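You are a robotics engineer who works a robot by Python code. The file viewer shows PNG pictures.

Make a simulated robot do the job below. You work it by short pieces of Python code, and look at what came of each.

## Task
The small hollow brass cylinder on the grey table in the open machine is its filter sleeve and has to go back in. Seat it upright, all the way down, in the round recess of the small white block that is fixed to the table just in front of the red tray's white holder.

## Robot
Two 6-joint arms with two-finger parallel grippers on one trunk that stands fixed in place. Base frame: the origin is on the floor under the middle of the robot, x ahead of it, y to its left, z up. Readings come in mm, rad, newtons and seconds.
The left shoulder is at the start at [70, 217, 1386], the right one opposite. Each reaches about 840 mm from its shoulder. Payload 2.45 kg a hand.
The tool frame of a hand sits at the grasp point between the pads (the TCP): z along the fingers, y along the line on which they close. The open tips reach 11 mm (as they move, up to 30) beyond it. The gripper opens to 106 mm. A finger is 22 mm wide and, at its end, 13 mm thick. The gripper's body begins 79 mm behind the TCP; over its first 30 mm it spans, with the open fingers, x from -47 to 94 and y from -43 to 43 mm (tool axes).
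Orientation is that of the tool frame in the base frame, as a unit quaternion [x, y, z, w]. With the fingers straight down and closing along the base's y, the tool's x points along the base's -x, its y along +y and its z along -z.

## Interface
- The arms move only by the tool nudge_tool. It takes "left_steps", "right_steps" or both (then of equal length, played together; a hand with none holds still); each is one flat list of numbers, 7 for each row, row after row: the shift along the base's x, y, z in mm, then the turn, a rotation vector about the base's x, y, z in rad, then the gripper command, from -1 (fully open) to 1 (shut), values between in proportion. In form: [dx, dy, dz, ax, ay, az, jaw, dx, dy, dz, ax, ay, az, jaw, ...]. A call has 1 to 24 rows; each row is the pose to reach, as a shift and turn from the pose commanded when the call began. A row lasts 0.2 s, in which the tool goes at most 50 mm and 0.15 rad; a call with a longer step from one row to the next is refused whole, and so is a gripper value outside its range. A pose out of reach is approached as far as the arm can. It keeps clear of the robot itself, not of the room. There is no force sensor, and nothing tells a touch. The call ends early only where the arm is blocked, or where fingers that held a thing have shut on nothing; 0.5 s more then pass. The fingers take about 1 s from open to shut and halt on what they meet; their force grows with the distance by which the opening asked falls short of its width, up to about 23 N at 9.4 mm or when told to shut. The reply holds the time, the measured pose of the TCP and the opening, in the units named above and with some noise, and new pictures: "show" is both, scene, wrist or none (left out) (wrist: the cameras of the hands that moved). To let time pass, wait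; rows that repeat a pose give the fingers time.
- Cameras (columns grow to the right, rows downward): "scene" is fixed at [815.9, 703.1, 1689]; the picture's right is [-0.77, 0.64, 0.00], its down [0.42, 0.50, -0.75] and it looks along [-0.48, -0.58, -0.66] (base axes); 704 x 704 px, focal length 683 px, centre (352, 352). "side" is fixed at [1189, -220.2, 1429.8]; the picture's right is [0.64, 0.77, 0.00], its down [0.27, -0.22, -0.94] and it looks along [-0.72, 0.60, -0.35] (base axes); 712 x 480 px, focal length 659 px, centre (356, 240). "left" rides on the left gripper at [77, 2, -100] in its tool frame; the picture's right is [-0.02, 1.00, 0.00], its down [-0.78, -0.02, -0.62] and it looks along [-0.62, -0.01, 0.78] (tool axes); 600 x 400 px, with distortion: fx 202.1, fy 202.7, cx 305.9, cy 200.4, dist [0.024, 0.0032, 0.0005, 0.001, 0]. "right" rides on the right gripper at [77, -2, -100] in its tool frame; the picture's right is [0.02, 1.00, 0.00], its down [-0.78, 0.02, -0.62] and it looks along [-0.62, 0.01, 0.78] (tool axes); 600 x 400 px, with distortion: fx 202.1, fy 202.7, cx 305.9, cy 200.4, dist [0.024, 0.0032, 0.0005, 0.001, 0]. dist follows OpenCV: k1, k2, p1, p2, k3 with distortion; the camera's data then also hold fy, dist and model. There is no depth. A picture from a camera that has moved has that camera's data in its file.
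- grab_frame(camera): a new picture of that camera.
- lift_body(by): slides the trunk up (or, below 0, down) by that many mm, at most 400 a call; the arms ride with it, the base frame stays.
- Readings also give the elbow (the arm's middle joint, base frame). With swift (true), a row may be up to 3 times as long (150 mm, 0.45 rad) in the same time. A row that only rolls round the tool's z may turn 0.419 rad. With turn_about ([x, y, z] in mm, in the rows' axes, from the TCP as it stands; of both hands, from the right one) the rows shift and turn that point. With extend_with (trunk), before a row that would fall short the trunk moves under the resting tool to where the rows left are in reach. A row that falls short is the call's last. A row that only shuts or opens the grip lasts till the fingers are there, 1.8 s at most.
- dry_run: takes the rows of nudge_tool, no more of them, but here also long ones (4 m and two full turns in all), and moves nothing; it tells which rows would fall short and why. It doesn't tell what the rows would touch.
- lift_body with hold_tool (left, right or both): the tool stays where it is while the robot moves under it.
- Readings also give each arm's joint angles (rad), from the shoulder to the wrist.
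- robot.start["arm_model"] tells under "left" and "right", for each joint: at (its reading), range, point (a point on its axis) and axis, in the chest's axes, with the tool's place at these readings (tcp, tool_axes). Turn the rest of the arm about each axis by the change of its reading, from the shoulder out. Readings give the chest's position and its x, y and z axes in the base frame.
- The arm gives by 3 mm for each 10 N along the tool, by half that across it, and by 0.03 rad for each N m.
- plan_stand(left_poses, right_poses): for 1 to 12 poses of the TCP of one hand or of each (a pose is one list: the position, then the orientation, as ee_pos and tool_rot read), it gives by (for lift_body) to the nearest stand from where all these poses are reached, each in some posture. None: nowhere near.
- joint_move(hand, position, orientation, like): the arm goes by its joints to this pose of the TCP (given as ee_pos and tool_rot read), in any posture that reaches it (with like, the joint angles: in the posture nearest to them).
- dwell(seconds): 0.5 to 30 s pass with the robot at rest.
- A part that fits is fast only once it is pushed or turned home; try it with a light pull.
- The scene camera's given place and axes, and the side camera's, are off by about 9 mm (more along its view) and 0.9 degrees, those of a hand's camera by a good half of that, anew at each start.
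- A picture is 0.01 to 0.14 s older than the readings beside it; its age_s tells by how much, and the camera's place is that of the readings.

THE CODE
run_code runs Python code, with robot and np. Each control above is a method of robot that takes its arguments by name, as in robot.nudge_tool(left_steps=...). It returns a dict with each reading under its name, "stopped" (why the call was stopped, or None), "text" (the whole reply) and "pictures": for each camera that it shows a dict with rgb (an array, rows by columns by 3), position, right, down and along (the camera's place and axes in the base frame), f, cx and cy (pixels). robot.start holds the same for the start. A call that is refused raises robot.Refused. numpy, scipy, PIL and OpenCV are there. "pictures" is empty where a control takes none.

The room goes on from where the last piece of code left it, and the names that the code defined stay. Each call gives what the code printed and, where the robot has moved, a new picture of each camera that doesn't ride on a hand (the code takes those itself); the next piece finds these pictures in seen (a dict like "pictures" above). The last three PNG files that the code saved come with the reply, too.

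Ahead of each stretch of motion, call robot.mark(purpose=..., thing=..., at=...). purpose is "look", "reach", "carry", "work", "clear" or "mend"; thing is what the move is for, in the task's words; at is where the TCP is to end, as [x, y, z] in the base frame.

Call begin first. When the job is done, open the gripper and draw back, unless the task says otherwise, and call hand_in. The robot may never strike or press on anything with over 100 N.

Request:
begin()

```text
The code runs in /workdir/runs/start0.
clock: 0.0
left_ee_pos: [407.0, 446.0, 1279.1]
left_tool_rot: [-0.001, 1.0, 0.0, -0.001]
left_width: 105.9
left_joint angles: [0.147, 1.833, 0.0, 1.848, 1.862, -1.641, 0.267]
left_elbow: [88.7, 502.5, 1466.0]
right_ee_pos: [307.3, -301.9, 1319.9]
right_tool_rot: [0.0, 1.0, 0.001, -0.001]
right_width: 106.2
right_joint angles: [0.466, 1.906, 0.0, 2.356, 2.126, -1.679, 0.737]
right_elbow: [53.4, -498.5, 1486.3]
trunk travel left (down, up): [-858.0, 82.0]
chest position: [2.6, 0.5, 1385.4]
chest axes: [[1.0, 0.0, -0.0017], [0.0, 1.0, -0.0004], [0.0017, 0.0004, 1.0]]
at 0 s; pictures: scene, side
```

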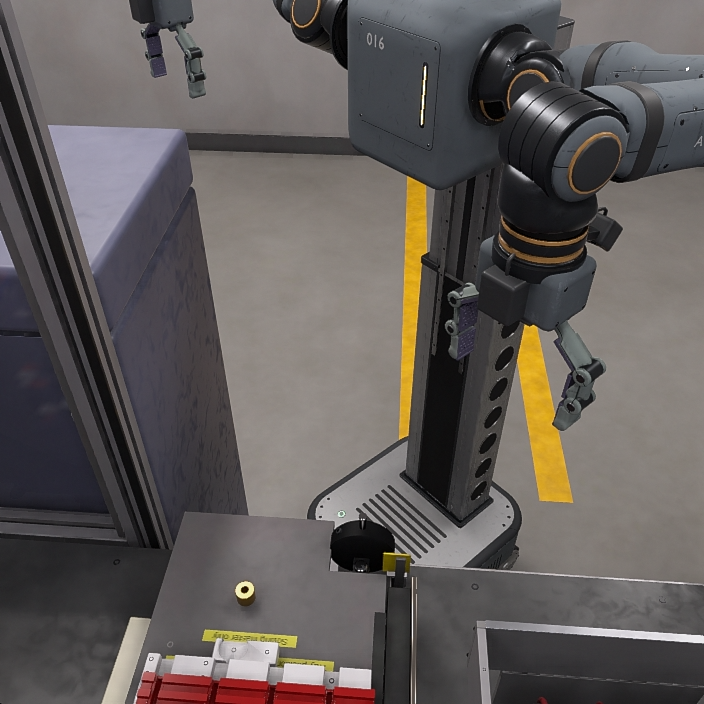

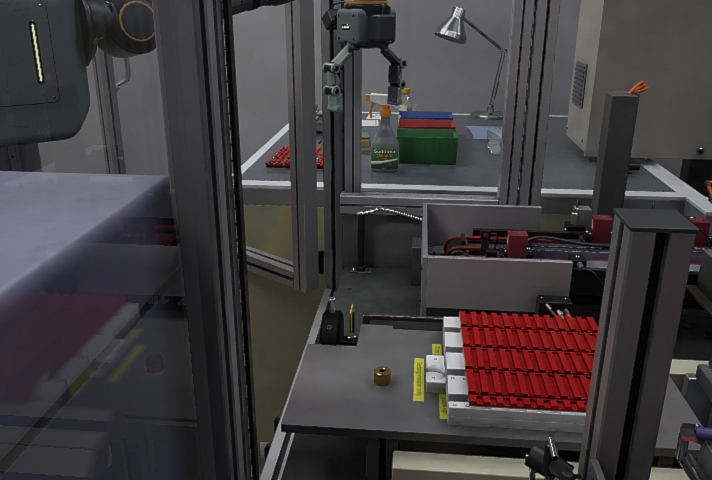

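```python
from PIL import Image
import cv2
print(robot.start.keys())
print(robot.start['arm_model'])
P={}
for c in ['scene','side','left','right']:
    r=robot.grab_frame(camera=c)
    P[c]=r['pictures'][c]
    print(c,{k:v for k,v in P[c].items() if k!='rgb'})
def crop(p,box,s,name):
    im=Image.fromarray(np.asarray(p['rgb']).astype(np.uint8)).crop(box)
    im=im.resize((im.width*s,im.height*s),Image.BICUBIC); im.save(name)
crop(P['scene'],(190,560,330,700),7,'a.png')
crop(P['side'],(355,330,495,430),7,'b.png')
crop(P['left'],(0,0,600,400),2,'c.png')
```

```text
dict_keys(['stopped', 'text', 'clock', 'left_ee_pos', 'left_tool_rot', 'left_width', 'left_joint angles', 'left_elbow', 'right_ee_pos', 'right_tool_rot', 'right_width', 'right_joint angles', 'right_elbow', 'trunk travel left (down, up)', 'chest position', 'chest axes', 'pictures', 'arm_model'])
{'left': {'at': [0.14591, 1.83294, 0.0, 1.84761, 1.86174, -1.63991, 0.26773], 'range': [[-1.15192, 2.96706], [-0.40143, 2.56563], [0.0, 0.0], [0.03491, 2.51327], [-2.86234, 2.86234], [-2.00713, 0.95993], [-3.00197, 3.00197]], 'point': [[67.6, 147.2, 0.6], [67.6, 216.2, 0.6], [64.2, 302.4, 23.6], [85.5, 503.6, 81.4], [191.7, 503.8, 97.2], [402.6, 446.0, 112.9], [402.7, 446.0, 57.9]], 'axis': [[0.0, -1.0, -0.0004], [0.9891, -0.0001, 0.147], [0.0, 0.0, 0.0], [0.142, 0.2596, -0.9552], [-0.9619, 0.264, -0.0713], [-0.2646, -0.9644, -0.001], [-0.0024, -0.0004, 1.0]], 'slides': [False, False, False, False, False, False, False], 'tcp': [403.1, 446.0, -104.1], 'tool_axes': [[-1.0, 0.0, -0.0024], [0.0, 1.0, 0.0004], [0.0024, 0.0004, -1.0]]}, 'right': {'at': [0.466, 1.90642, 0.0, 2.35585, 2.12651, -1.67953, 0.73635], 'range': [[-1.15192, 2.96706], [-0.40143, 2.56563], [0.0, 0.0], [0.03491, 2.51327], [-2.86234, 2.86234], [-2.00713,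 0.95993], [-3.00197, 3.00197]], 'point': [[67.6, -148.2, 0.5], [67.6, -217.2, 0.5], [54.4, -301.5, 26.7], [49.8, -498.2, 101.2], [141.3, -449.1, 128.3], [302.8, -302.8, 152.7], [303.0, -302.8, 97.7]], 'axis': [[0.0, -1.0, -0.0004], [-0.8926, 0.0002, -0.4508], [0.0, 0.0, 0.0], [-0.4257, 0.3291, 0.8429], [0.7363, 0.6674, 0.1113], [0.6714, -0.7411, 0.0025], [0.0038, 0.0001, -1.0]], 'slides': [False, False, False, False, False, False, False], 'tcp': [303.6, -302.8, -64.3], 'tool_axes': [[-1.0, 0.0003, -0.0038], [0.0003, 1.0, 0.0001], [0.0038, 0.0001, -1.0]]}}
scene {'position': array([ 815.9,  703.1, 1689. ]), 'right': array([-0.7664,  0.6424,  0.    ]), 'down': array([ 0.423 ,  0.5047, -0.7525]), 'along': array([-0.4834, -0.5767, -0.6585]), 'f': 683.2, 'cx': 352.0, 'cy': 352.0, 'age_s': 0.128}
side {'position': array([1189. , -220.2, 1429.8]), 'right': array([0.635 , 0.7725, 0.    ]), 'down': array([ 0.269 , -0.2211, -0.9374]), 'along': array([-0.7242,  0.5953, -0.3482]), 'f': 659.4, 'cx': 356.0, 'cy': 240.0, 'age_s': 0.125}
left {'position': array([ 330.6,  449.4, 1379.2]), 'right': array([ 0.022 ,  0.9998, -0.0011]), 'down': array([ 0.7833, -0.0165,  0.6214]), 'along': array([ 0.6213, -0.0146, -0.7834]), 'f': 202.1, 'cx': 305.9, 'cy': 200.4, 'fy': 202.7, 'dist': array([0.024 , 0.0032, 0.0005, 0.001 , 0.    ]), 'model': 'radial', 'age_s': 0.133}
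right {'position': array([ 230.8, -304. , 1419.3]), 'right': array([-0.0214,  0.9998,  0.    ]), 'down': array([0.7835, 0.0167, 0.6212]), 'along': array([ 0.621 ,  0.0134, -0.7837]), 'f': 202.1, 'cx': 305.9, 'cy': 200.4, 'fy': 202.7, 'dist': array([0.024 , 0.0032, 0.0005, 0.001 , 0.    ]), 'model': 'radial', 'age_s': 0.12}
at 0 s; pictures: a.png, b.png, c.png
```

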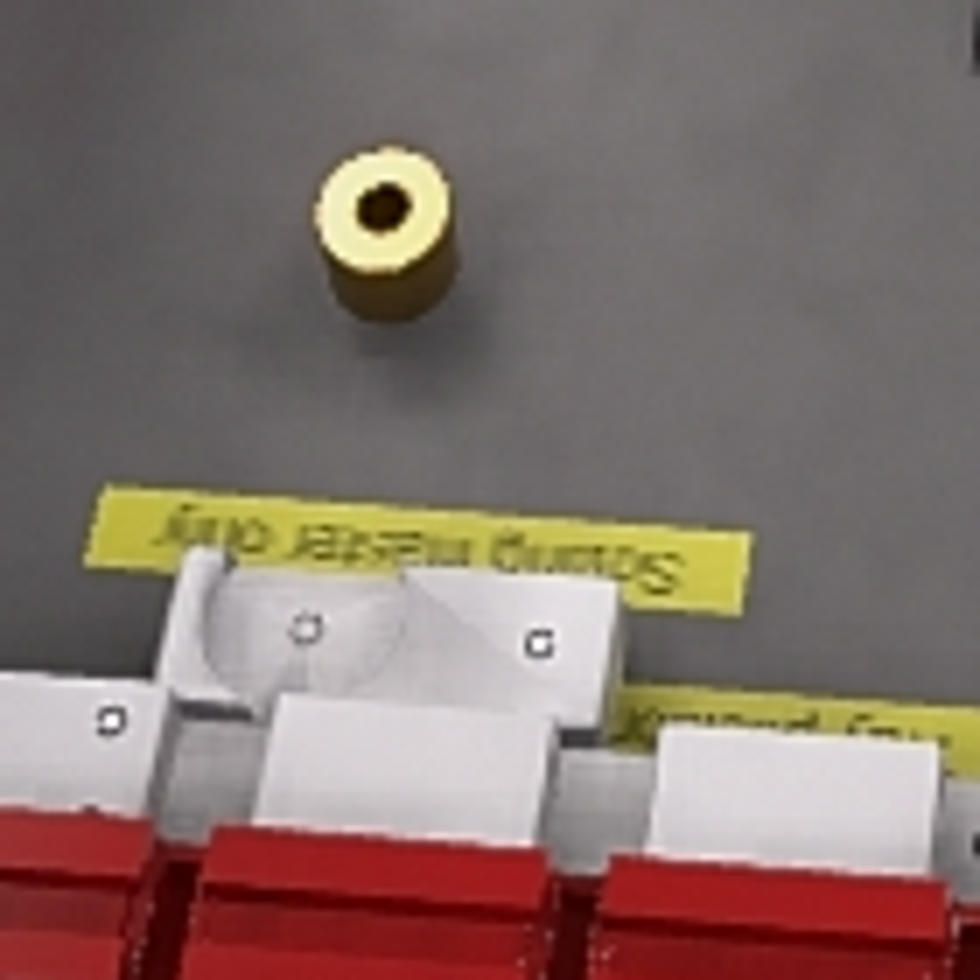

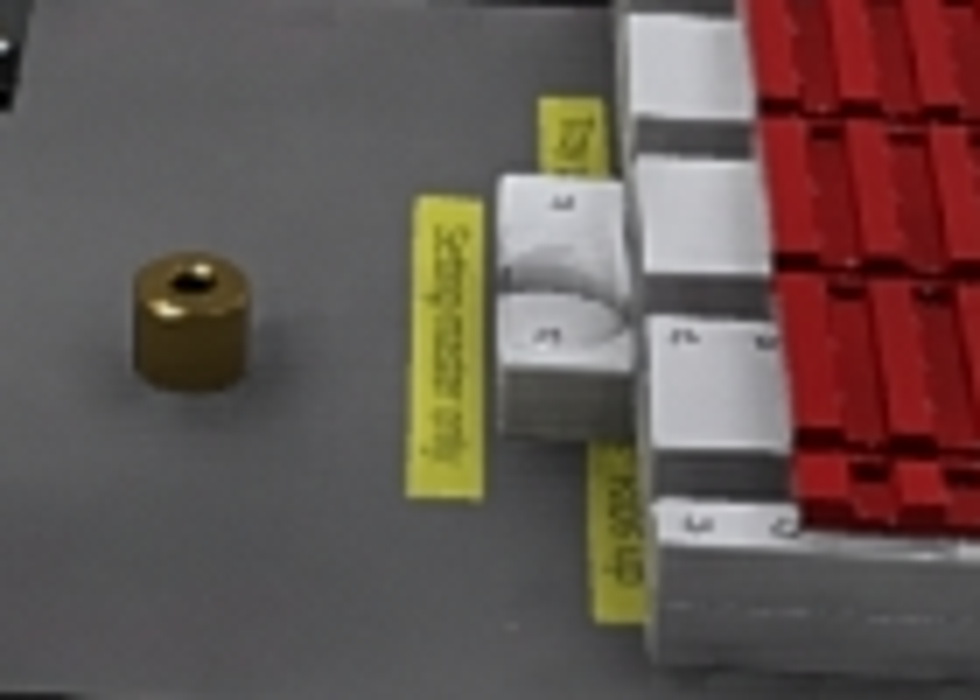

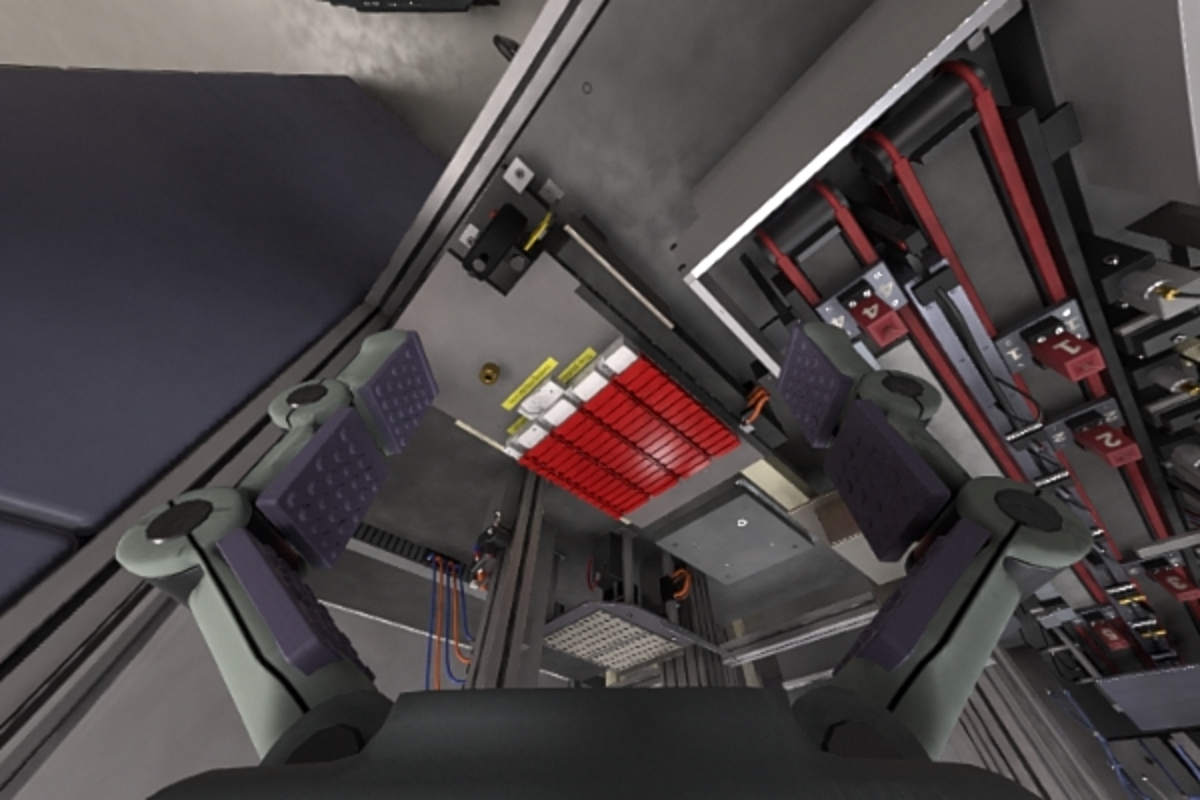

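```python
def ray(p,u,v):
    if 'dist' in p:
        K=np.array([[p['f'],0,p['cx']],[0,p['fy'],p['cy']],[0,0,1]])
        x,y=cv2.undistortPoints(np.array([[[u,v]]],float),K,np.array(p['dist']))[0,0]
    else:
        x=(u-p['cx'])/p['f'];y=(v-p['cy'])/p['f']
    d=x*np.array(p['right'])+y*np.array(p['down'])+np.array(p['along'])
    return np.array(p['position'],float),d/np.linalg.norm(d)
def tri(*obs):
    A=np.zeros((3,3));b=np.zeros(3);R=[]
    for p,u,v in obs:
        o,d=ray(p,u,v);M=np.eye(3)-np.outer(d,d);A+=M;b+=M@o;R.append((o,M))
    X=np.linalg.solve(A,b)
    return X.round(1),[round(float(np.linalg.norm(M@(X-o))),1) for o,M in R]
def onz(p,u,v,z):
    o,d=ray(p,u,v);return (o+d*(z-o[2])/d[2])
def proj(p,X):
    X=np.atleast_2d(np.array(X,float))-np.array(p['position'])
    c=np.stack([X@p['right'],X@p['down'],X@p['along']],1)
    if 'dist' in p:
        K=np.array([[p['f'],0,p['cx']],[0,p['fy'],p['cy']],[0,0,1]])
        return cv2.projectPoints(c,np.zeros(3),np.zeros(3),K,np.array(p['dist']))[0][:,0]
    return np.stack([p['cx']+p['f']*c[:,0]/c[:,2],p['cy']+p['f']*c[:,1]/c[:,2]],1)
S=lambda x,y:(P['scene'],190+x/7-.5,560+y/7-.5)
D=lambda x,y:(P['side'],355+x/7-.5,330+y/7-.5)
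L=lambda x,y:(P['left'],x/2-.5,y/2-.5)
print('sleeve top',tri(S(383,208),D(192,281)),tri(S(383,208),D(192,281),L(488,375)))
print('block corner far-front',tri(S(618,580),D(502,176)))
print('block corner near-front',tri(S(190,548),D(503,365)))
print('block corner near-back',tri(S(160,695),D(633,365)))
print('screw',tri(S(540,643),D(563,203)))
print('screw recess',tri(S(306,627),D(547,335)))
print('label',tri(S(105,485),D(407,497)),tri(S(753,535),D(417,197)),tri(S(743,615),D(484,199)),tri(S(85,565),D(484,499)))
print('table corner', tri((P['scene'],184,512),(P['side'],282,423)))
crop(P['left'],(220,160,320,240),10,'c.png')
crop(P['right'],(0,0,600,400),2,'a.png')
crop(P['side'],(0,0,712,480),2,'b.png')
```

```text
sleeve top (array([633.5, 294.9, 958.5]), [12.7, 12.7]) (array([628.6, 290.3, 954. ]), [16.7, 10.9, 10.1])
block corner far-front (array([639.7, 371.7, 956.2]), [12.5, 12.5])
block corner near-front (array([688.3, 323.7, 956. ]), [12.8, 12.8])
block corner near-back (array([704.3, 341.6, 956.9]), [12.7, 12.7])
screw (array([655.2, 372.7, 957. ]), [12.2, 12.2])
screw recess (array([680.2, 343.8, 950.6]), [12.7, 12.7])
label (array([690.8, 297.4, 939.9]), [12.9, 12.9]) (array([615.2, 372.5, 939.9]), [12.3, 12.3]) (array([624.4, 382.3, 940.2]), [12.2, 12.2]) (array([700.3, 307.5, 940.3]), [12.7, 12.7])
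table corner (array([629. , 139.7, 941.8]), [13.7, 13.7])
at 0 s; pictures: c.png, a.png, b.png
```

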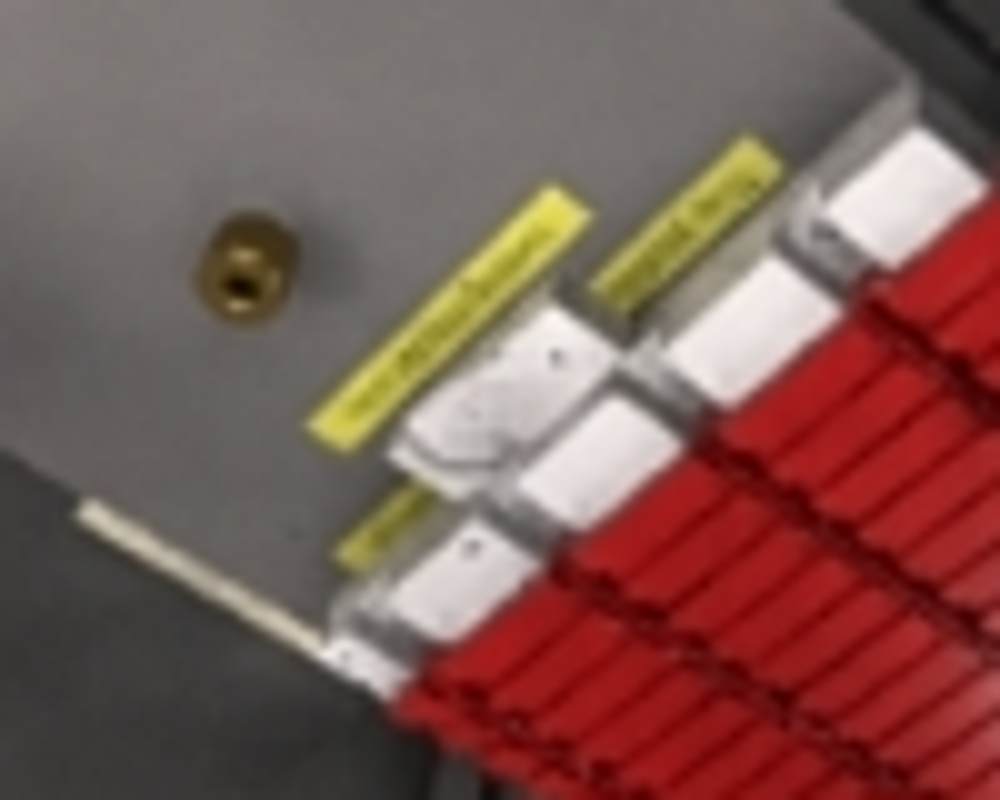

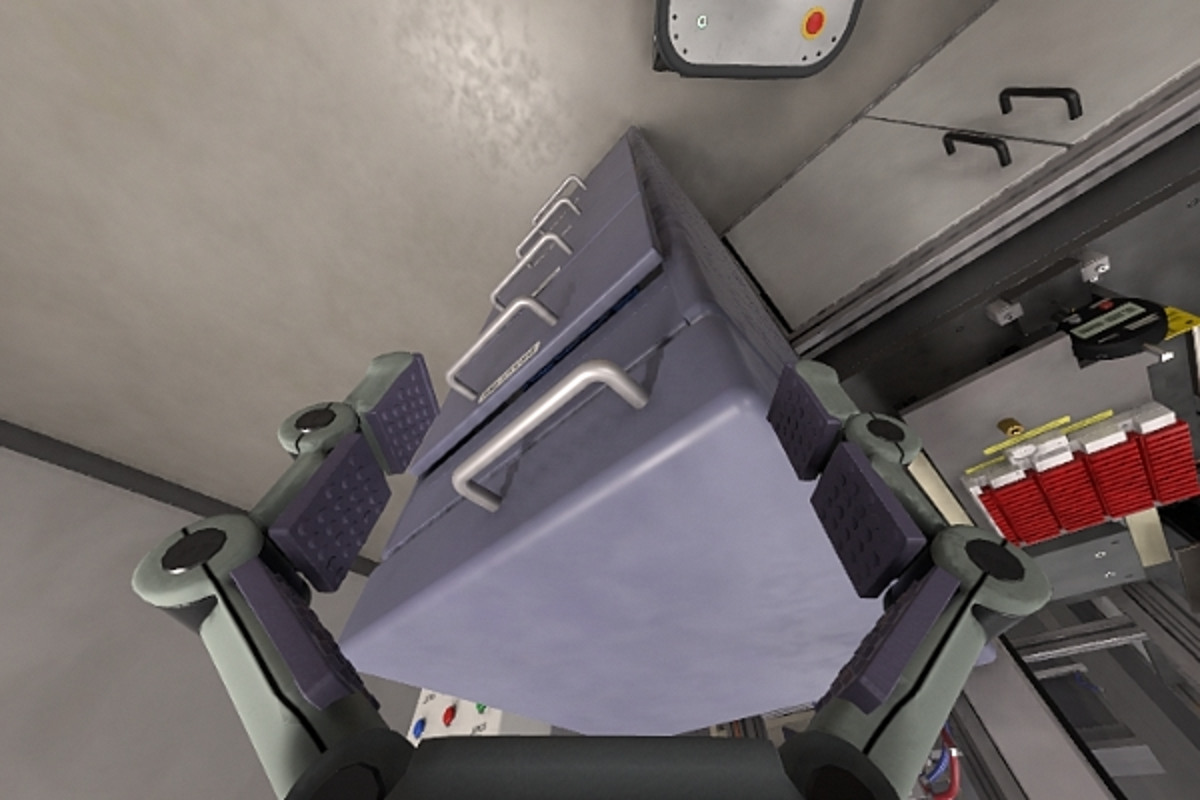

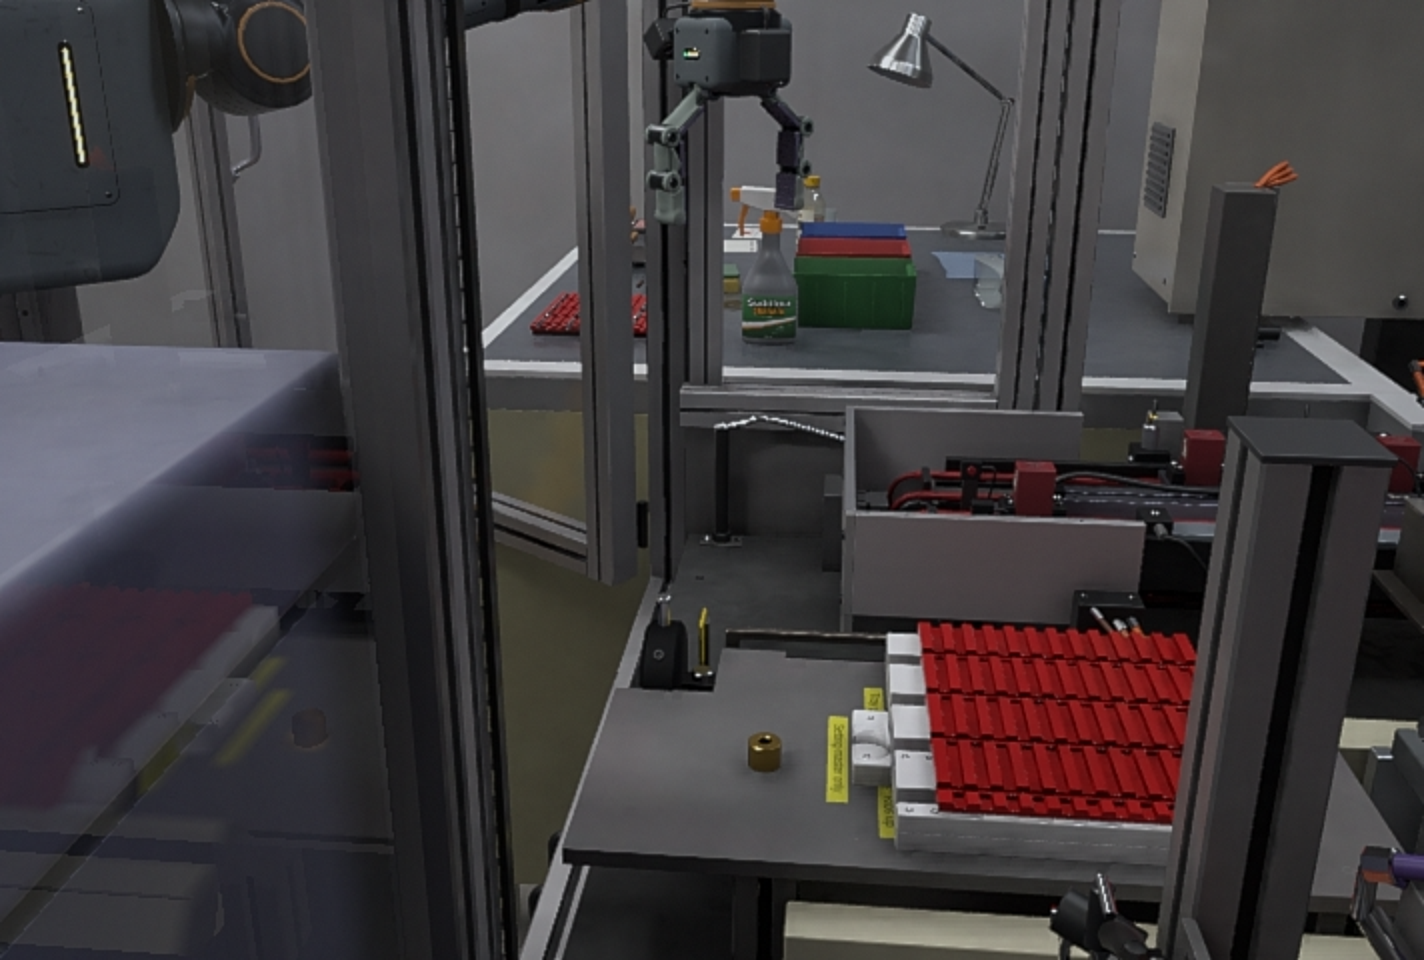

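```python
from scipy.spatial.transform import Rotation as Rot
from scipy.optimize import least_squares
R0=Rot.from_quat([0,1,0,0])
def ori(yaw,lean=0):
    return Rot.from_euler('z',yaw,degrees=True)*Rot.from_euler('y',-lean,degrees=True)*R0
for lean in [0,5,10,15,20]:
    q=list(ori(45,lean).as_quat())
    try:
        r=robot.plan_stand(left_poses=[[625,290,960]+q,[625,290,1020]+q,[678,340,1010]+q,[678,340,970]+q])
        print(lean,ori(45,lean).apply([0,0,1]).round(2),r['text'])
    except Exception as e: print(lean,e)
crop(P['right'],(470,180,600,280),8,'a.png')
crop(P['scene'],(420,230,640,450),5,'b.png')
crop(P['side'],(300,0,430,130),8,'c.png')
```

```text
0 [ 0.  0. -1.] by: None
5 [ 0.06  0.06 -1.  ] by: None
10 [ 0.12  0.12 -0.98] by: None
15 [ 0.18  0.18 -0.97] by: -100.0
20 [ 0.24  0.24 -0.94] by: -100.0
at 0 s; pictures: scene, side, a.png, b.png, c.png
```

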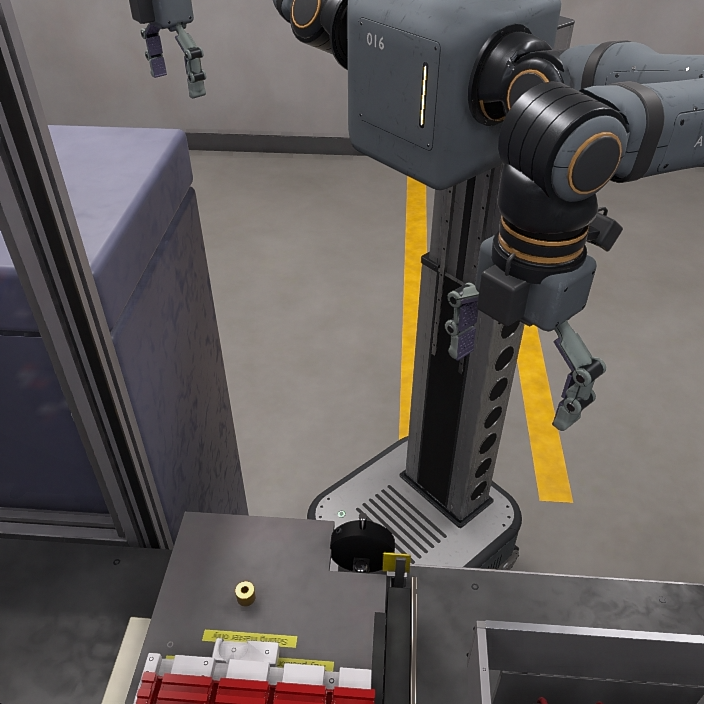

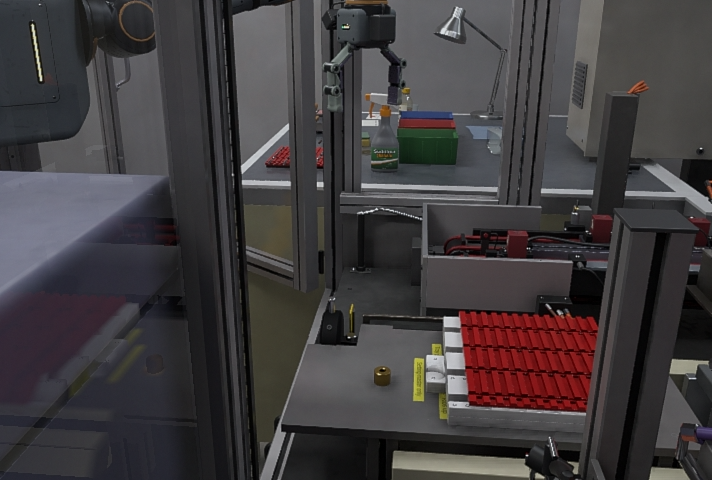

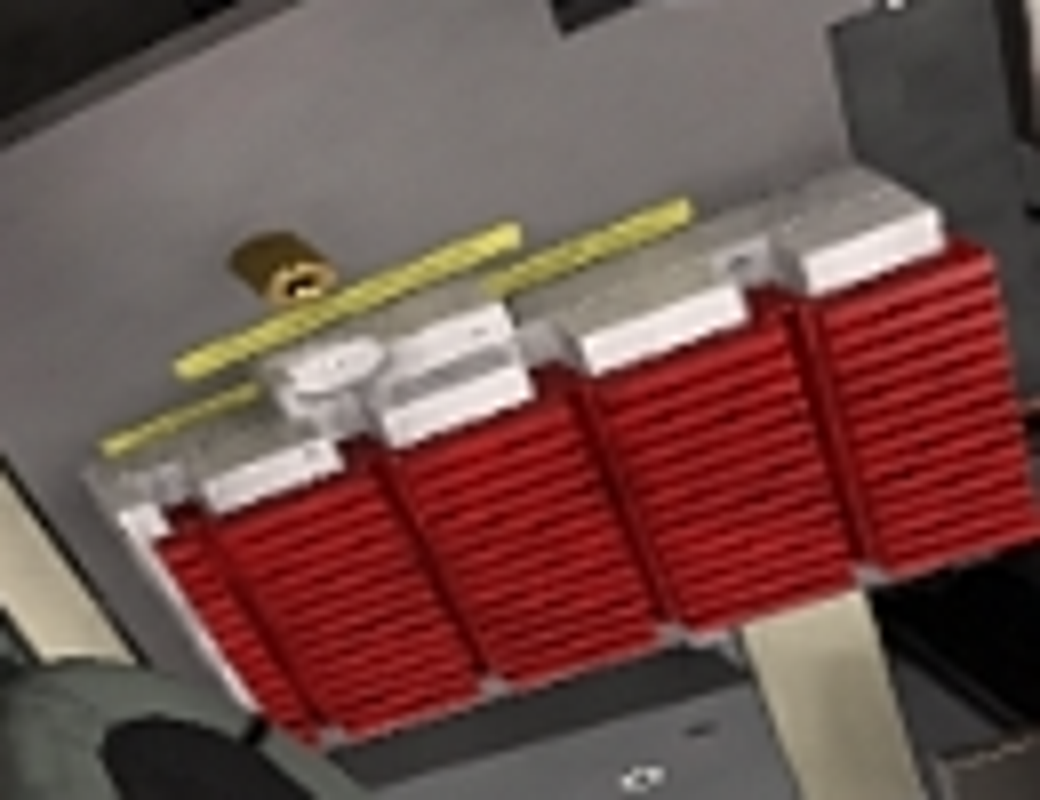

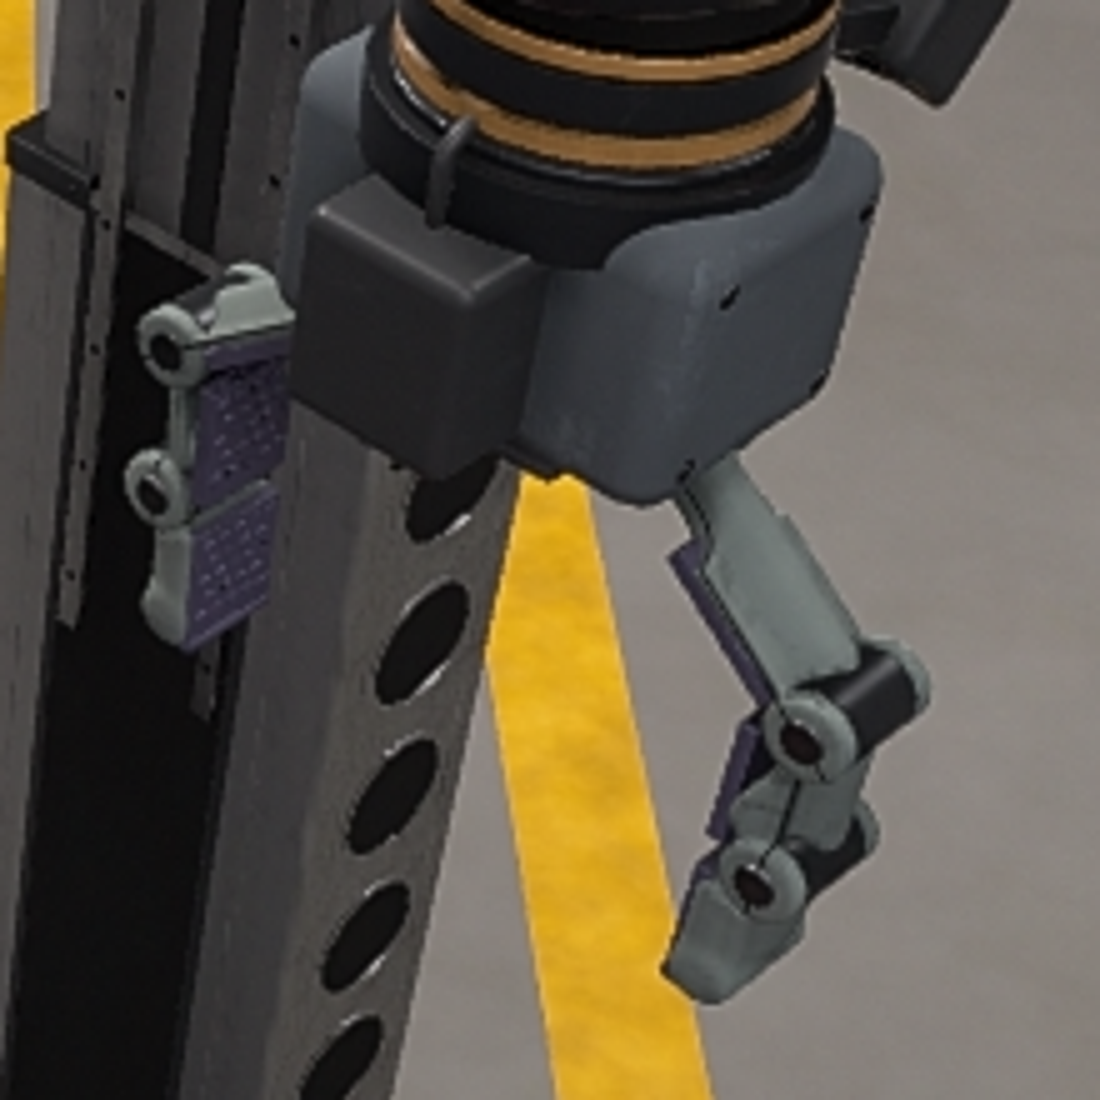

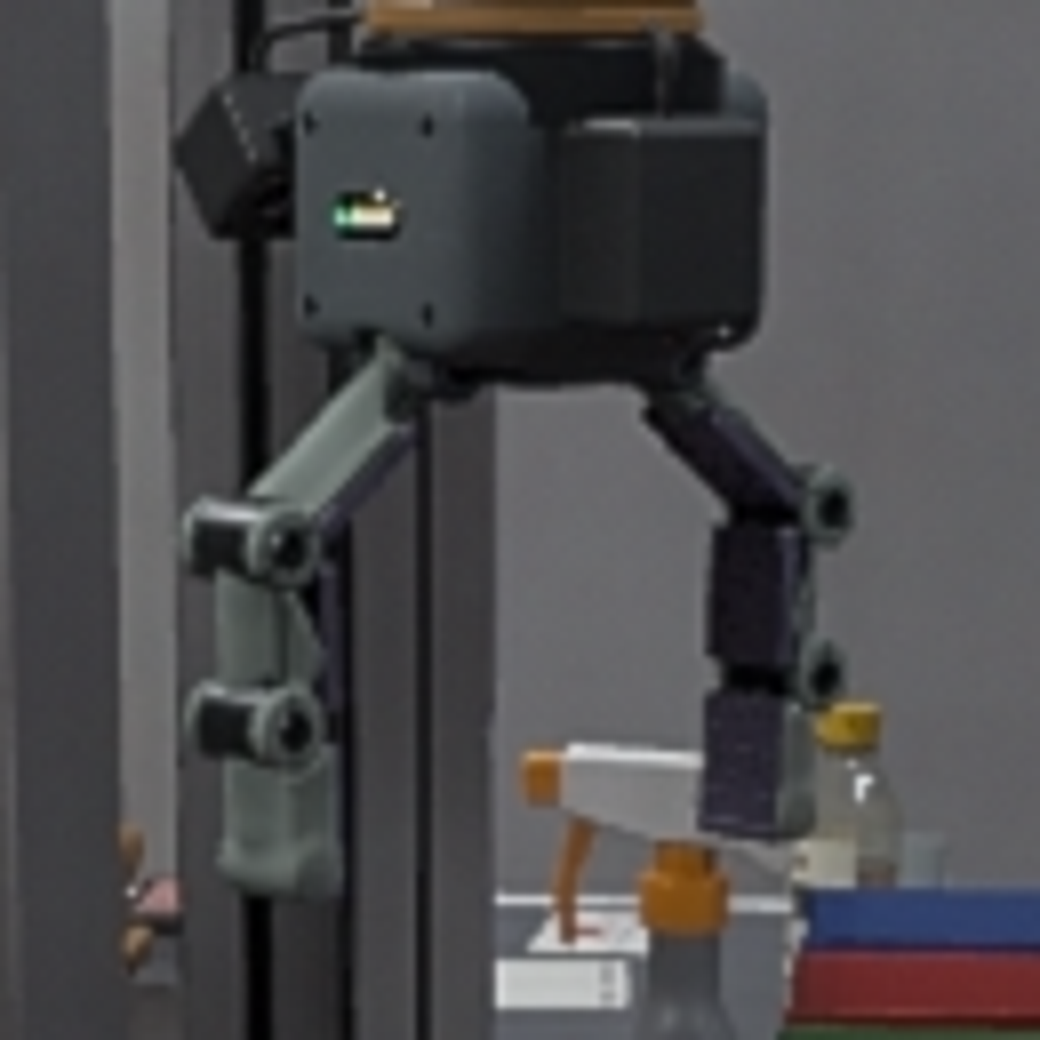

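```python
views={}
def addview(name,cam,pic,r=None):
    v=dict(pic); v['cam']=cam
    if r is not None:
        v['tcp']=np.array(r['left_ee_pos'],float); v['R']=Rot.from_quat(r['left_tool_rot']); v['w']=r['left_width']
    views[name]=v
for c in P: addview(c+'0',c,P[c],robot.start)
cams=['scene','side','left','right']
def corr(v,e):
    M=np.stack([v['right'],v['down'],v['along']],1); U,_,Vt=np.linalg.svd(M); M=U@Vt
    M2=M@Rot.from_rotvec(e[3:]).as_matrix()
    p=dict(v); p['position']=np.array(v['position'])+M@e[:3]; p['right'],p['down'],p['along']=M2.T
    return p
obs={}  # point -> list of (view,u,v,sigma)
def ob(pt,view,x,y,ox=0,oy=0,s=1,sig=0.5):
    obs.setdefault(pt,{})[view]=(ox+x/s-.5,oy+y/s-.5,sig)
sc=lambda pt,x,y:ob(pt,'scene0',x,y,190,560,7)
sd=lambda pt,x,y:ob(pt,'side0',x,y,355,330,7)
lf=lambda pt,x,y:ob(pt,'left0',x,y,220,160,10)
rt=lambda pt,x,y:ob(pt,'right0',x,y,470,180,8,0.8)
sc('sl',383,208);sd('sl',192,281);lf('sl',240,285);rt('sl',300,283)
sc('bFL',618,580);sd('bFL',502,176);lf('bFL',555,305);rt('bFL',502,303)
sc('bFR',190,548);sd('bFR',503,365);lf('bFR',388,452)
sc('bBR',160,695);sd('bBR',633,365)
sc('scr',540,643);sd('scr',563,203);lf('scr',558,356);rt('scr',478,332)
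sc('rec',306,627);sd('rec',547,335);lf('rec',470,412);rt('rec',338,364)
sc('l1',105,485);sd('l1',407,497);lf('l1',305,427);rt('l1',175,358)
sc('l2',753,535);sd('l2',417,197);lf('l2',553,182);rt('l2',518,222)
sc('l3',743,615);sd('l3',484,199);lf('l3',594,213);rt('l3',524,243)
sc('l4',85,565);sd('l4',484,499);lf('l4',342,453);rt('l4',183,379)
sc('hs',112,720);sd('hs',684,336);lf('hs',472,546);rt('hs',312,455)
ob('tc','scene0',184.5,512.5,sig=1);ob('tc','side0',564,849,s=2,sig=1)
toolobs=[] # (view, tool point, u,v,sig)
def tob(view,pt,x,y,ox=0,oy=0,s=1,sig=1): toolobs.append((view,np.array(pt,float),ox+x/s-.5,oy+y/s-.5,sig))
tob('scene0',[-11,-53,11],190,650,420,230,5,1.5);tob('scene0',[11,-53,11],268,603,420,230,5,1.5);tob('scene0',[-11,53,11],662,970,420,230,5,1.5)
tob('side0',[11,53,11],700,828,300,0,8);tob('side0',[-11,53,11],778,836,300,0,8)
tob('left0',[11,-53,11],415,331,s=2,sig=1.5);tob('left0',[-11,-53,11],438,393,s=2,sig=1.5);tob('left0',[11,53,11],800,321,s=2,sig=1.5);tob('left0',[-11,53,11],777,385,s=2,sig=1.5)
E={c:np.zeros(6) for c in cams}
def BA(verbose=True):
    global E,X
    names=[n for n in obs if len(obs[n])>1]
    X0=[tri(*[(views[v],a,b) for v,(a,b,s) in obs[n].items()])[0] for n in names]
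    def res(x,show=False):
        e={c:x[6*i:6*i+6]*np.array([1,1,1,.001,.001,.001]) for i,c in enumerate(cams)}
        V={k:corr(v,e[v['cam']]) for k,v in views.items()}
        out=[]
        for i,c in enumerate(cams):
            out+=list(x[6*i:6*i+6]/(np.array([7,7,12,11,11,11]) if i<2 else np.array([3.5,3.5,5,6,6,6])))
        for j,n in enumerate(names):
            for v,(a,b,s) in obs[n].items():
                d=(proj(V[v],x[24+3*j:27+3*j])[0]-[a,b]); out+=list(d/s)
                if show and np.linalg.norm(d)>1.5*s: print('  res',n,v,d.round(1))
        for v,pt,a,b,s in toolobs:
            d=proj(V[v],views[v]['tcp']+views[v]['R'].apply(pt))[0]-[a,b]; out+=list(d/s)
            if show: print('  tool',v,pt,d.round(1))
        return np.array(out)
    s=least_squares(res,np.r_[np.zeros(24),np.ravel(X0)])
    E={c:s.x[6*i:6*i+6]*np.array([1,1,1,.001,.001,.001]) for i,c in enumerate(cams)}
    X={n:s.x[24+3*j:27+3*j] for j,n in enumerate(names)}
    sg=np.sqrt(np.diag(np.linalg.inv(s.jac.T@s.jac)))
    if verbose:
        res(s.x,True)
        for i,c in enumerate(cams): print(c,s.x[6*i:6*i+6].round(1),sg[6*i:6*i+6].round(1))
        for j,n in enumerate(names): print(n,X[n].round(1),sg[24+3*j:27+3*j].round(1))
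BA()
C=lambda k:corr(views[k],E[views[k]['cam']])
print('cabinet corner',tri((C('scene0'),181,131),(C('right0'),373,201)))
for u,v in [(50,125),(183,130),(88,268)]: print(onz(C('scene0'),u,v,1130).round())
```

```text
tool scene0 [-11. -53.  11.] [0.4 0.6]
  tool scene0 [ 11. -53.  11.] [ 0.5 -0. ]
  tool scene0 [-11.  53.  11.] [-0.9 -0.7]
  tool side0 [11. 53. 11.] [ 0.2 -0.3]
  tool side0 [-11.  53.  11.] [-0.2  0.3]
  tool left0 [ 11. -53.  11.] [ 0.4 -0.7]
  tool left0 [-11. -53.  11.] [ 0.5 -0.3]
  tool left0 [11. 53. 11.] [-1.4  0.4]
  tool left0 [-11.  53.  11.] [0.7 0.6]
scene [ 1.8 -8.9 11.6 11.6  8.   7.4] [4.4 4.  4.7 6.1 6.3 4.8]
side [-0.   2.1  2.2  2.6  1.9 -0.1] [5.  5.4 7.7 5.2 5.1 5.3]
left [ 0.1  2.9 14.7 -3.6  2.1 -0.4] [0.8 0.7 0.9 4.5 4.5 4.4]
right [-0.2 -1.9  1.5  3.2 -2.3 -4.4] [3.3 3.  4.2 4.8 4.2 4.7]
sl [624.5 290.3 964.4] [2.2 2.  2.7]
bFL [631.9 366.2 962.7] [2.2 1.8 2.7]
bFR [679.6 317.9 962. ] [2.4 2.  2.7]
bBR [695.8 335.4 963. ] [2.5 2.  2.8]
scr [647.2 366.8 963.5] [2.2 1.8 2.7]
rec [671.7 338.1 956.6] [2.4 2.  2.8]
l1 [681.9 291.8 946.2] [2.5 2.1 2.9]
l2 [607.2 367.1 946.6] [2.1 1.8 2.8]
l3 [616.5 376.6 946.7] [2.1 1.8 2.8]
l4 [691.5 301.4 946.6] [2.5 2.1 2.9]
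hs [704.7 338.4 972.1] [2.5 2.  2.7]
tc [617.9 135.7 946.4] [2.8 2.9 3.4]
cabinet corner (array([ 346.7, -240. , 1268.8]), [0.8, 0.8])
[ 384. -753. 1130.]
[ 190. -552. 1130.]
[ 551. -199. 1130.]
at 0 s; pictures: none, as the robot has not moved
```

```python
def tcp_for(tip,R,L=30): return np.array(tip,float)-R.apply([0,0,L])
for lean in [8,10,12,15,18]:
    R=ori(45,lean);q=list(R.as_quat())
    poses=[list(tcp_for(t,R))+q for t in ([624.5,290,957],[624.5,290,1020],[672,338,995],[672,338,965])]
    print(lean,robot.plan_stand(left_poses=poses)['text'])
print('gauge',tri((C('scene0'),362,515),(C('side0'),332,299)))
print('box wall corner',tri((C('scene0'),480,624),(C('side0'),424,257),(C('left0'),345,139)))
print(robot.start['text'])
```

```text
8 by: None
10 by: None
12 by: -100.0
15 by: -100.0
18 by: -100.0
gauge (array([ 472.8,  323.1, 1003.1]), [1.2, 1.2])
box wall corner (array([ 479.6,  513.1, 1025.2]), [0.5, 2.0, 2.2])
clock: 0.0
left_ee_pos: [407.0, 446.0, 1279.1]
left_tool_rot: [-0.001, 1.0, 0.0, -0.001]
left_width: 105.9
left_joint angles: [0.147, 1.833, 0.0, 1.848, 1.862, -1.641, 0.267]
left_elbow: [88.7, 502.5, 1466.0]
right_ee_pos: [307.3, -301.9, 1319.9]
right_tool_rot: [0.0, 1.0, 0.001, -0.001]
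right_width: 106.2
right_joint angles: [0.466, 1.906, 0.0, 2.356, 2.126, -1.679, 0.737]
right_elbow: [53.4, -498.5, 1486.3]
trunk travel left (down, up): [-858.0, 82.0]
chest position: [2.6, 0.5, 1385.4]
chest axes: [[1.0, 0.0, -0.0017], [0.0, 1.0, -0.0004], [0.0017, 0.0004, 1.0]]
at 0 s; pictures: scene, side
```

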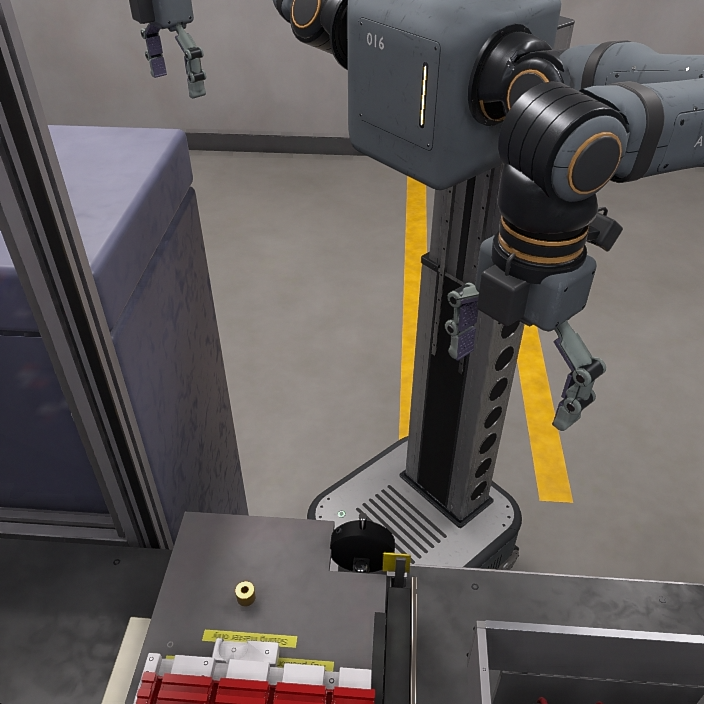

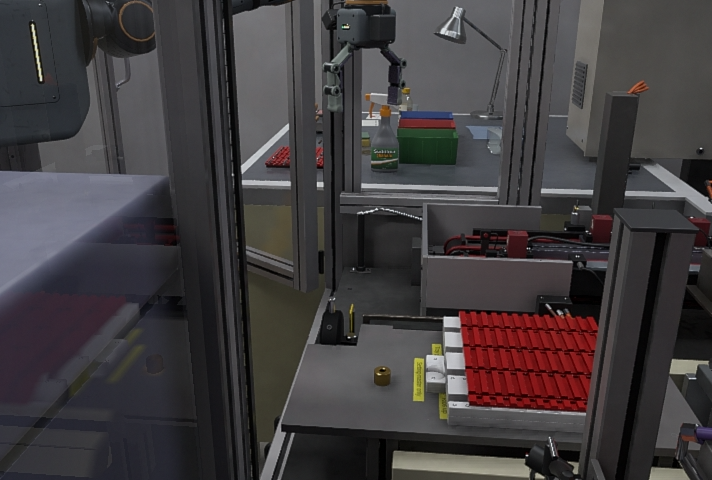

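```python
def fk(side,q):
    m=robot.start['arm_model'][side]
    pts=np.array(m['point']+[m['tcp']],float);ax=np.array(m['axis'],float);T=np.array(m['tool_axes'],float)
    for i in range(7):
        if np.linalg.norm(ax[i])==0: continue
        Rr=Rot.from_rotvec(ax[i]*(q[i]-m['at'][i]))
        pts[i+1:]=pts[i]+Rr.apply(pts[i+1:]-pts[i]); T=Rr.apply(T)
        if i<6: ax[i+1:]=Rr.apply(ax[i+1:])
    return pts,Rot.from_matrix(T.T)
def ik(side,p,R,chest,q0):
    def f(q):
        pts,T=fk(side,q);return np.r_[pts[-1]+chest-p,200*(T*R.inv()).as_rotvec(),q[2]]
    s=least_squares(f,q0);return s.x.round(2),round(s.cost,2),(fk(side,s.x)[0][3]+chest).round()
for dz in [-100,-110,-130]:
    ch=np.array([2.6,.5,1385.4+dz])
    print(dz,ik('right',np.array(robot.start['right_ee_pos']),R0,ch,robot.start['right_joint angles']))
    print('  ',ik('left',tcp_for([672,338,965],ori(45,14)),ori(45,14),ch,robot.start['left_joint angles']))
robot.mark(purpose='reach',thing='brass filter sleeve',at=[407,446,1169])
r=robot.lift_body(by=-110,hold_tool='right');print(r['text'])
def snap(tag,cs=('left','scene','side')):
    for c in cs:
        r=robot.grab_frame(camera=c);addview(c+tag,c,r['pictures'][c],r)
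    return r
r=snap('1');print(r['text'])
crop(views['left1'],(0,0,600,400),2,'a.png')
```

```text
-100 (array([ 0.43,  2.56, -0.  ,  2.12,  2.62, -1.53,  0.29]), np.float64(0.0), array([  -7., -380., 1524.]))
   (array([ 0.89,  0.16,  0.  ,  1.01, -0.05, -1.72,  0.66]), np.float64(0.0), array([ 317.,  264., 1125.]))
-110 (array([ 0.43,  2.59, -0.  ,  2.09,  2.65, -1.55,  0.26]), np.float64(0.0), array([  -8., -372., 1519.]))
   (array([ 0.9 ,  0.16, -0.  ,  1.02, -0.05, -1.74,  0.65]), np.float64(0.0), array([ 319.,  265., 1118.]))
-130 (array([ 0.42,  2.65,  0.  ,  2.03,  2.7 , -1.58,  0.21]), np.float64(0.0), array([ -10., -357., 1507.]))
   (array([-1.12,  2.98,  0.  ,  1.04,  2.84, -0.8 ,  0.82]), np.float64(0.0), array([ 347.,  265., 1359.]))
clock: 1.9
left_ee_pos: [407.4, 447.2, 1183.9]
left_tool_rot: [-0.001, 1.0, -0.001, -0.001]
left_width: 105.9
left_joint angles: [0.145, 1.836, 0.0, 1.847, 1.866, -1.637, 0.267]
left_elbow: [88.6, 504.6, 1371.7]
right_ee_pos: [307.1, -301.9, 1320.1]
right_tool_rot: [0.0, 1.0, 0.0, -0.001]
right_width: 106.2
right_joint angles: [0.44, 2.534, 0.0, 2.135, 2.597, -1.532, 0.311]
right_elbow: [-8.8, -388.3, 1523.8]
right hand out of reach, approached as far as the arm can: row 1
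trunk travel left (down, up): [-764.0, 176.0]
chest position: [2.4, 1.3, 1289.7]
chest axes: [[1.0, 0.0, -0.0017], [0.0, 1.0, -0.0007], [0.0017, 0.0007, 1.0]]
Traceback (most recent call last):
  File "code6", line 25, in <module>
    r=snap('1');print(r['text'])
  File "code6", line 23, in snap
    r=robot.grab_frame(camera=c);addview(c+tag,c,r['pictures'][c],r)
                                 ~~~~~~~^^^^^^^^^^^^^^^^^^^^^^^^^^^^
  File "code4", line 6, in addview
    v['tcp']=np.array(r['left_ee_pos'],float); v['R']=Rot.from_quat(r['left_tool_rot']); v['w']=r['left_width']
                      ~^^^^^^^^^^^^^^^
KeyError: 'left_ee_pos'
at 2 s; pictures: scene, side
```

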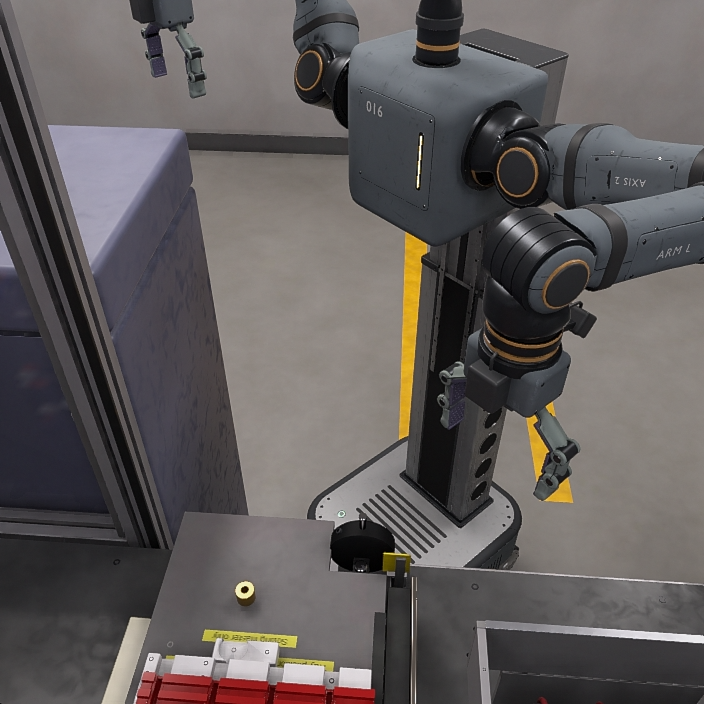

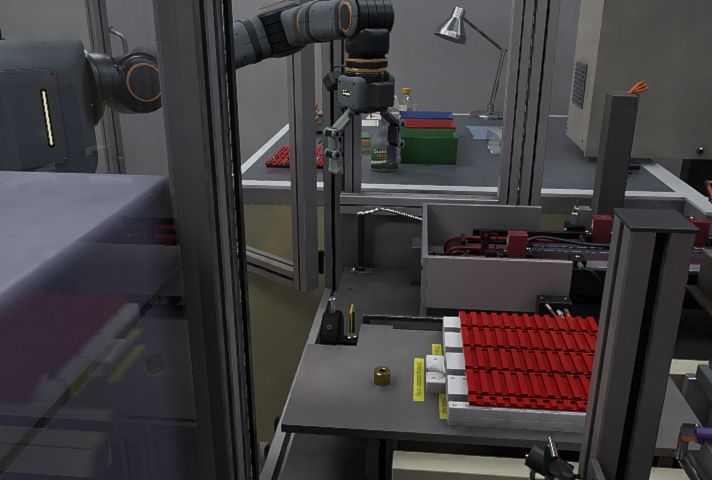

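```python
last=r
def snap(tag,cs=('left','scene','side'),n=4):
    for c in cs:
        ps=[robot.grab_frame(camera=c)['pictures'][c] for i in range(n)]
        p=dict(ps[-1])
        for k in ['rgb','position','right','down','along']: p[k]=np.mean([np.asarray(q[k],float) for q in ps],0)
        addview(c+tag,c,p,last)
snap('1')
crop(views['left1'],(180,160,320,280),8,'a.png')
cmd_p=np.array(last['left_ee_pos'],float);cmd_R=Rot.from_quat(last['left_tool_rot']);cmd_j=-1
jaw=lambda w:1-2*w/106
def rows_for(poses):
    out=[]
    for p,R,j in poses: out+=list(np.array(p)-cmd_p)+list((R*cmd_R.inv()).as_rotvec())+[j]
    return [float(x) for x in out]
def line(p1,R1,j1,n,p0=None,R0_=None,j0=None,ctrl=None):
    p0=cmd_p if p0 is None else np.array(p0);R0_=cmd_R if R0_ is None else R0_;j0=cmd_j if j0 is None else j0
    p1=np.array(p1,float);c=(p0+p1)/2 if ctrl is None else np.array(ctrl)
    rv=(R1*R0_.inv()).as_rotvec();o=[]
    for i in range(1,n+1):
        t=i/n;s=t*t*(3-2*t)
        o.append(((1-s)**2*p0+2*s*(1-s)*c+s*s*p1,Rot.from_rotvec(rv*s)*R0_,j0+(j1-j0)*s))
    return o
RG=ori(45,14)
pre=tcp_for([624.5-8,290.3-8,1005],RG)
path=line(pre,RG,jaw(48),14,ctrl=[560,320,1150])
ch=np.array(last['chest position']);q=np.array(last['left_joint angles'])
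extra=[(tcp_for(t,RG),RG,0) for t in ([624.5,290,957],[624.5,290,990],[650,315,990],[672,338,990],[672,338,965],[678,344,965])]
for p,R,j in path+extra:
    q,c,el=ik('left',p,R,ch,q);print(p.round(),q,c,el)
print(robot.dry_run(left_steps=rows_for(path+extra))['text'])
```

```text
[ 412.  444. 1183.] [ 0.07  1.93 -0.    1.84  1.94 -1.55  0.26] 0.0 [  92.  496. 1397.]
[ 424.  433. 1180.] [-0.03  2.06  0.    1.83  2.04 -1.42  0.28] 0.0 [ 103.  480. 1430.]
[ 442.  418. 1175.] [-0.14  2.22  0.    1.81  2.16 -1.27  0.3 ] 0.0 [ 123.  455. 1464.]
[ 464.  400. 1167.] [-0.25  2.37  0.    1.79  2.29 -1.13  0.33] 0.0 [ 150.  425. 1491.]
[ 488.  380. 1157.] [-0.35  2.52  0.    1.76  2.42 -1.02  0.38] 0.0 [ 180.  391. 1507.]
[ 512.  360. 1145.] [-0.44  2.65  0.    1.72  2.54 -0.92  0.43] 0.0 [ 209.  358. 1514.]
[ 535.  341. 1130.] [-0.53  2.76  0.    1.68  2.64 -0.84  0.5 ] 0.0 [ 236.  328. 1513.]
[ 555.  324. 1113.] [-0.62  2.85  0.    1.63  2.71 -0.78  0.58] 0.0 [ 259.  302. 1506.]
[ 573.  309. 1095.] [-0.7   2.93 -0.    1.58  2.77 -0.74  0.67] 0.0 [ 279.  280. 1495.]
[ 587.  297. 1077.] [-0.76  2.99  0.    1.54  2.79 -0.7   0.76] 0.0 [ 295.  263. 1482.]
[ 598.  288. 1060.] [-0.82  3.03  0.    1.5   2.81 -0.67  0.85] 0.0 [ 307.  251. 1470.]
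[ 605.  282. 1047.] [-0.87  3.06 -0.    1.46  2.81 -0.66  0.92] 0.0 [ 316.  242. 1459.]
[ 610.  278. 1037.] [-0.9   3.07  0.    1.44  2.8  -0.64  0.97] 0.0 [ 321.  237. 1452.]
[ 611.  277. 1034.] [-0.91  3.08 -0.    1.43  2.8  -0.64  0.99] 0.0 [ 323.  235. 1449.]
[619. 285. 986.] [-1.05  3.07 -0.    1.35  2.78 -0.59  1.  ] 0.0 [ 342.  240. 1413.]
[ 619.  285. 1019.] [-0.97  3.06 -0.    1.38  2.8  -0.64  0.98] 0.0 [ 331.  241. 1434.]
[ 645.  310. 1019.] [-1.05  3.02  0.    1.21  2.81 -0.71  0.9 ] 0.0 [ 341.  255. 1412.]
[ 667.  333. 1019.] [-1.14  2.98 -0.    1.03  2.84 -0.79  0.82] 0.0 [ 349.  265. 1388.]
[667. 333. 994.] [-1.19  2.98  0.    1.01  2.85 -0.76  0.83] 0.0 [ 354.  265. 1372.]
[673. 339. 994.] [-1.22  2.98  0.    0.95  2.86 -0.78  0.81] 0.0 [ 356.  267. 1364.]
left hand would fall short: row 6, 7, 8, 9, 10, 11, 12, 13, 14, 15, 16, 17, 18, 19, 20 (row 6: joint 2 at its end (1 is at the shoulder); short by 21.0 mm and 0.052 rad; another posture of the arm reaches the last pose; with extend_with the robot looks for a place from which the rows are in reach)
at 2 s; pictures: scene, side, a.png
```

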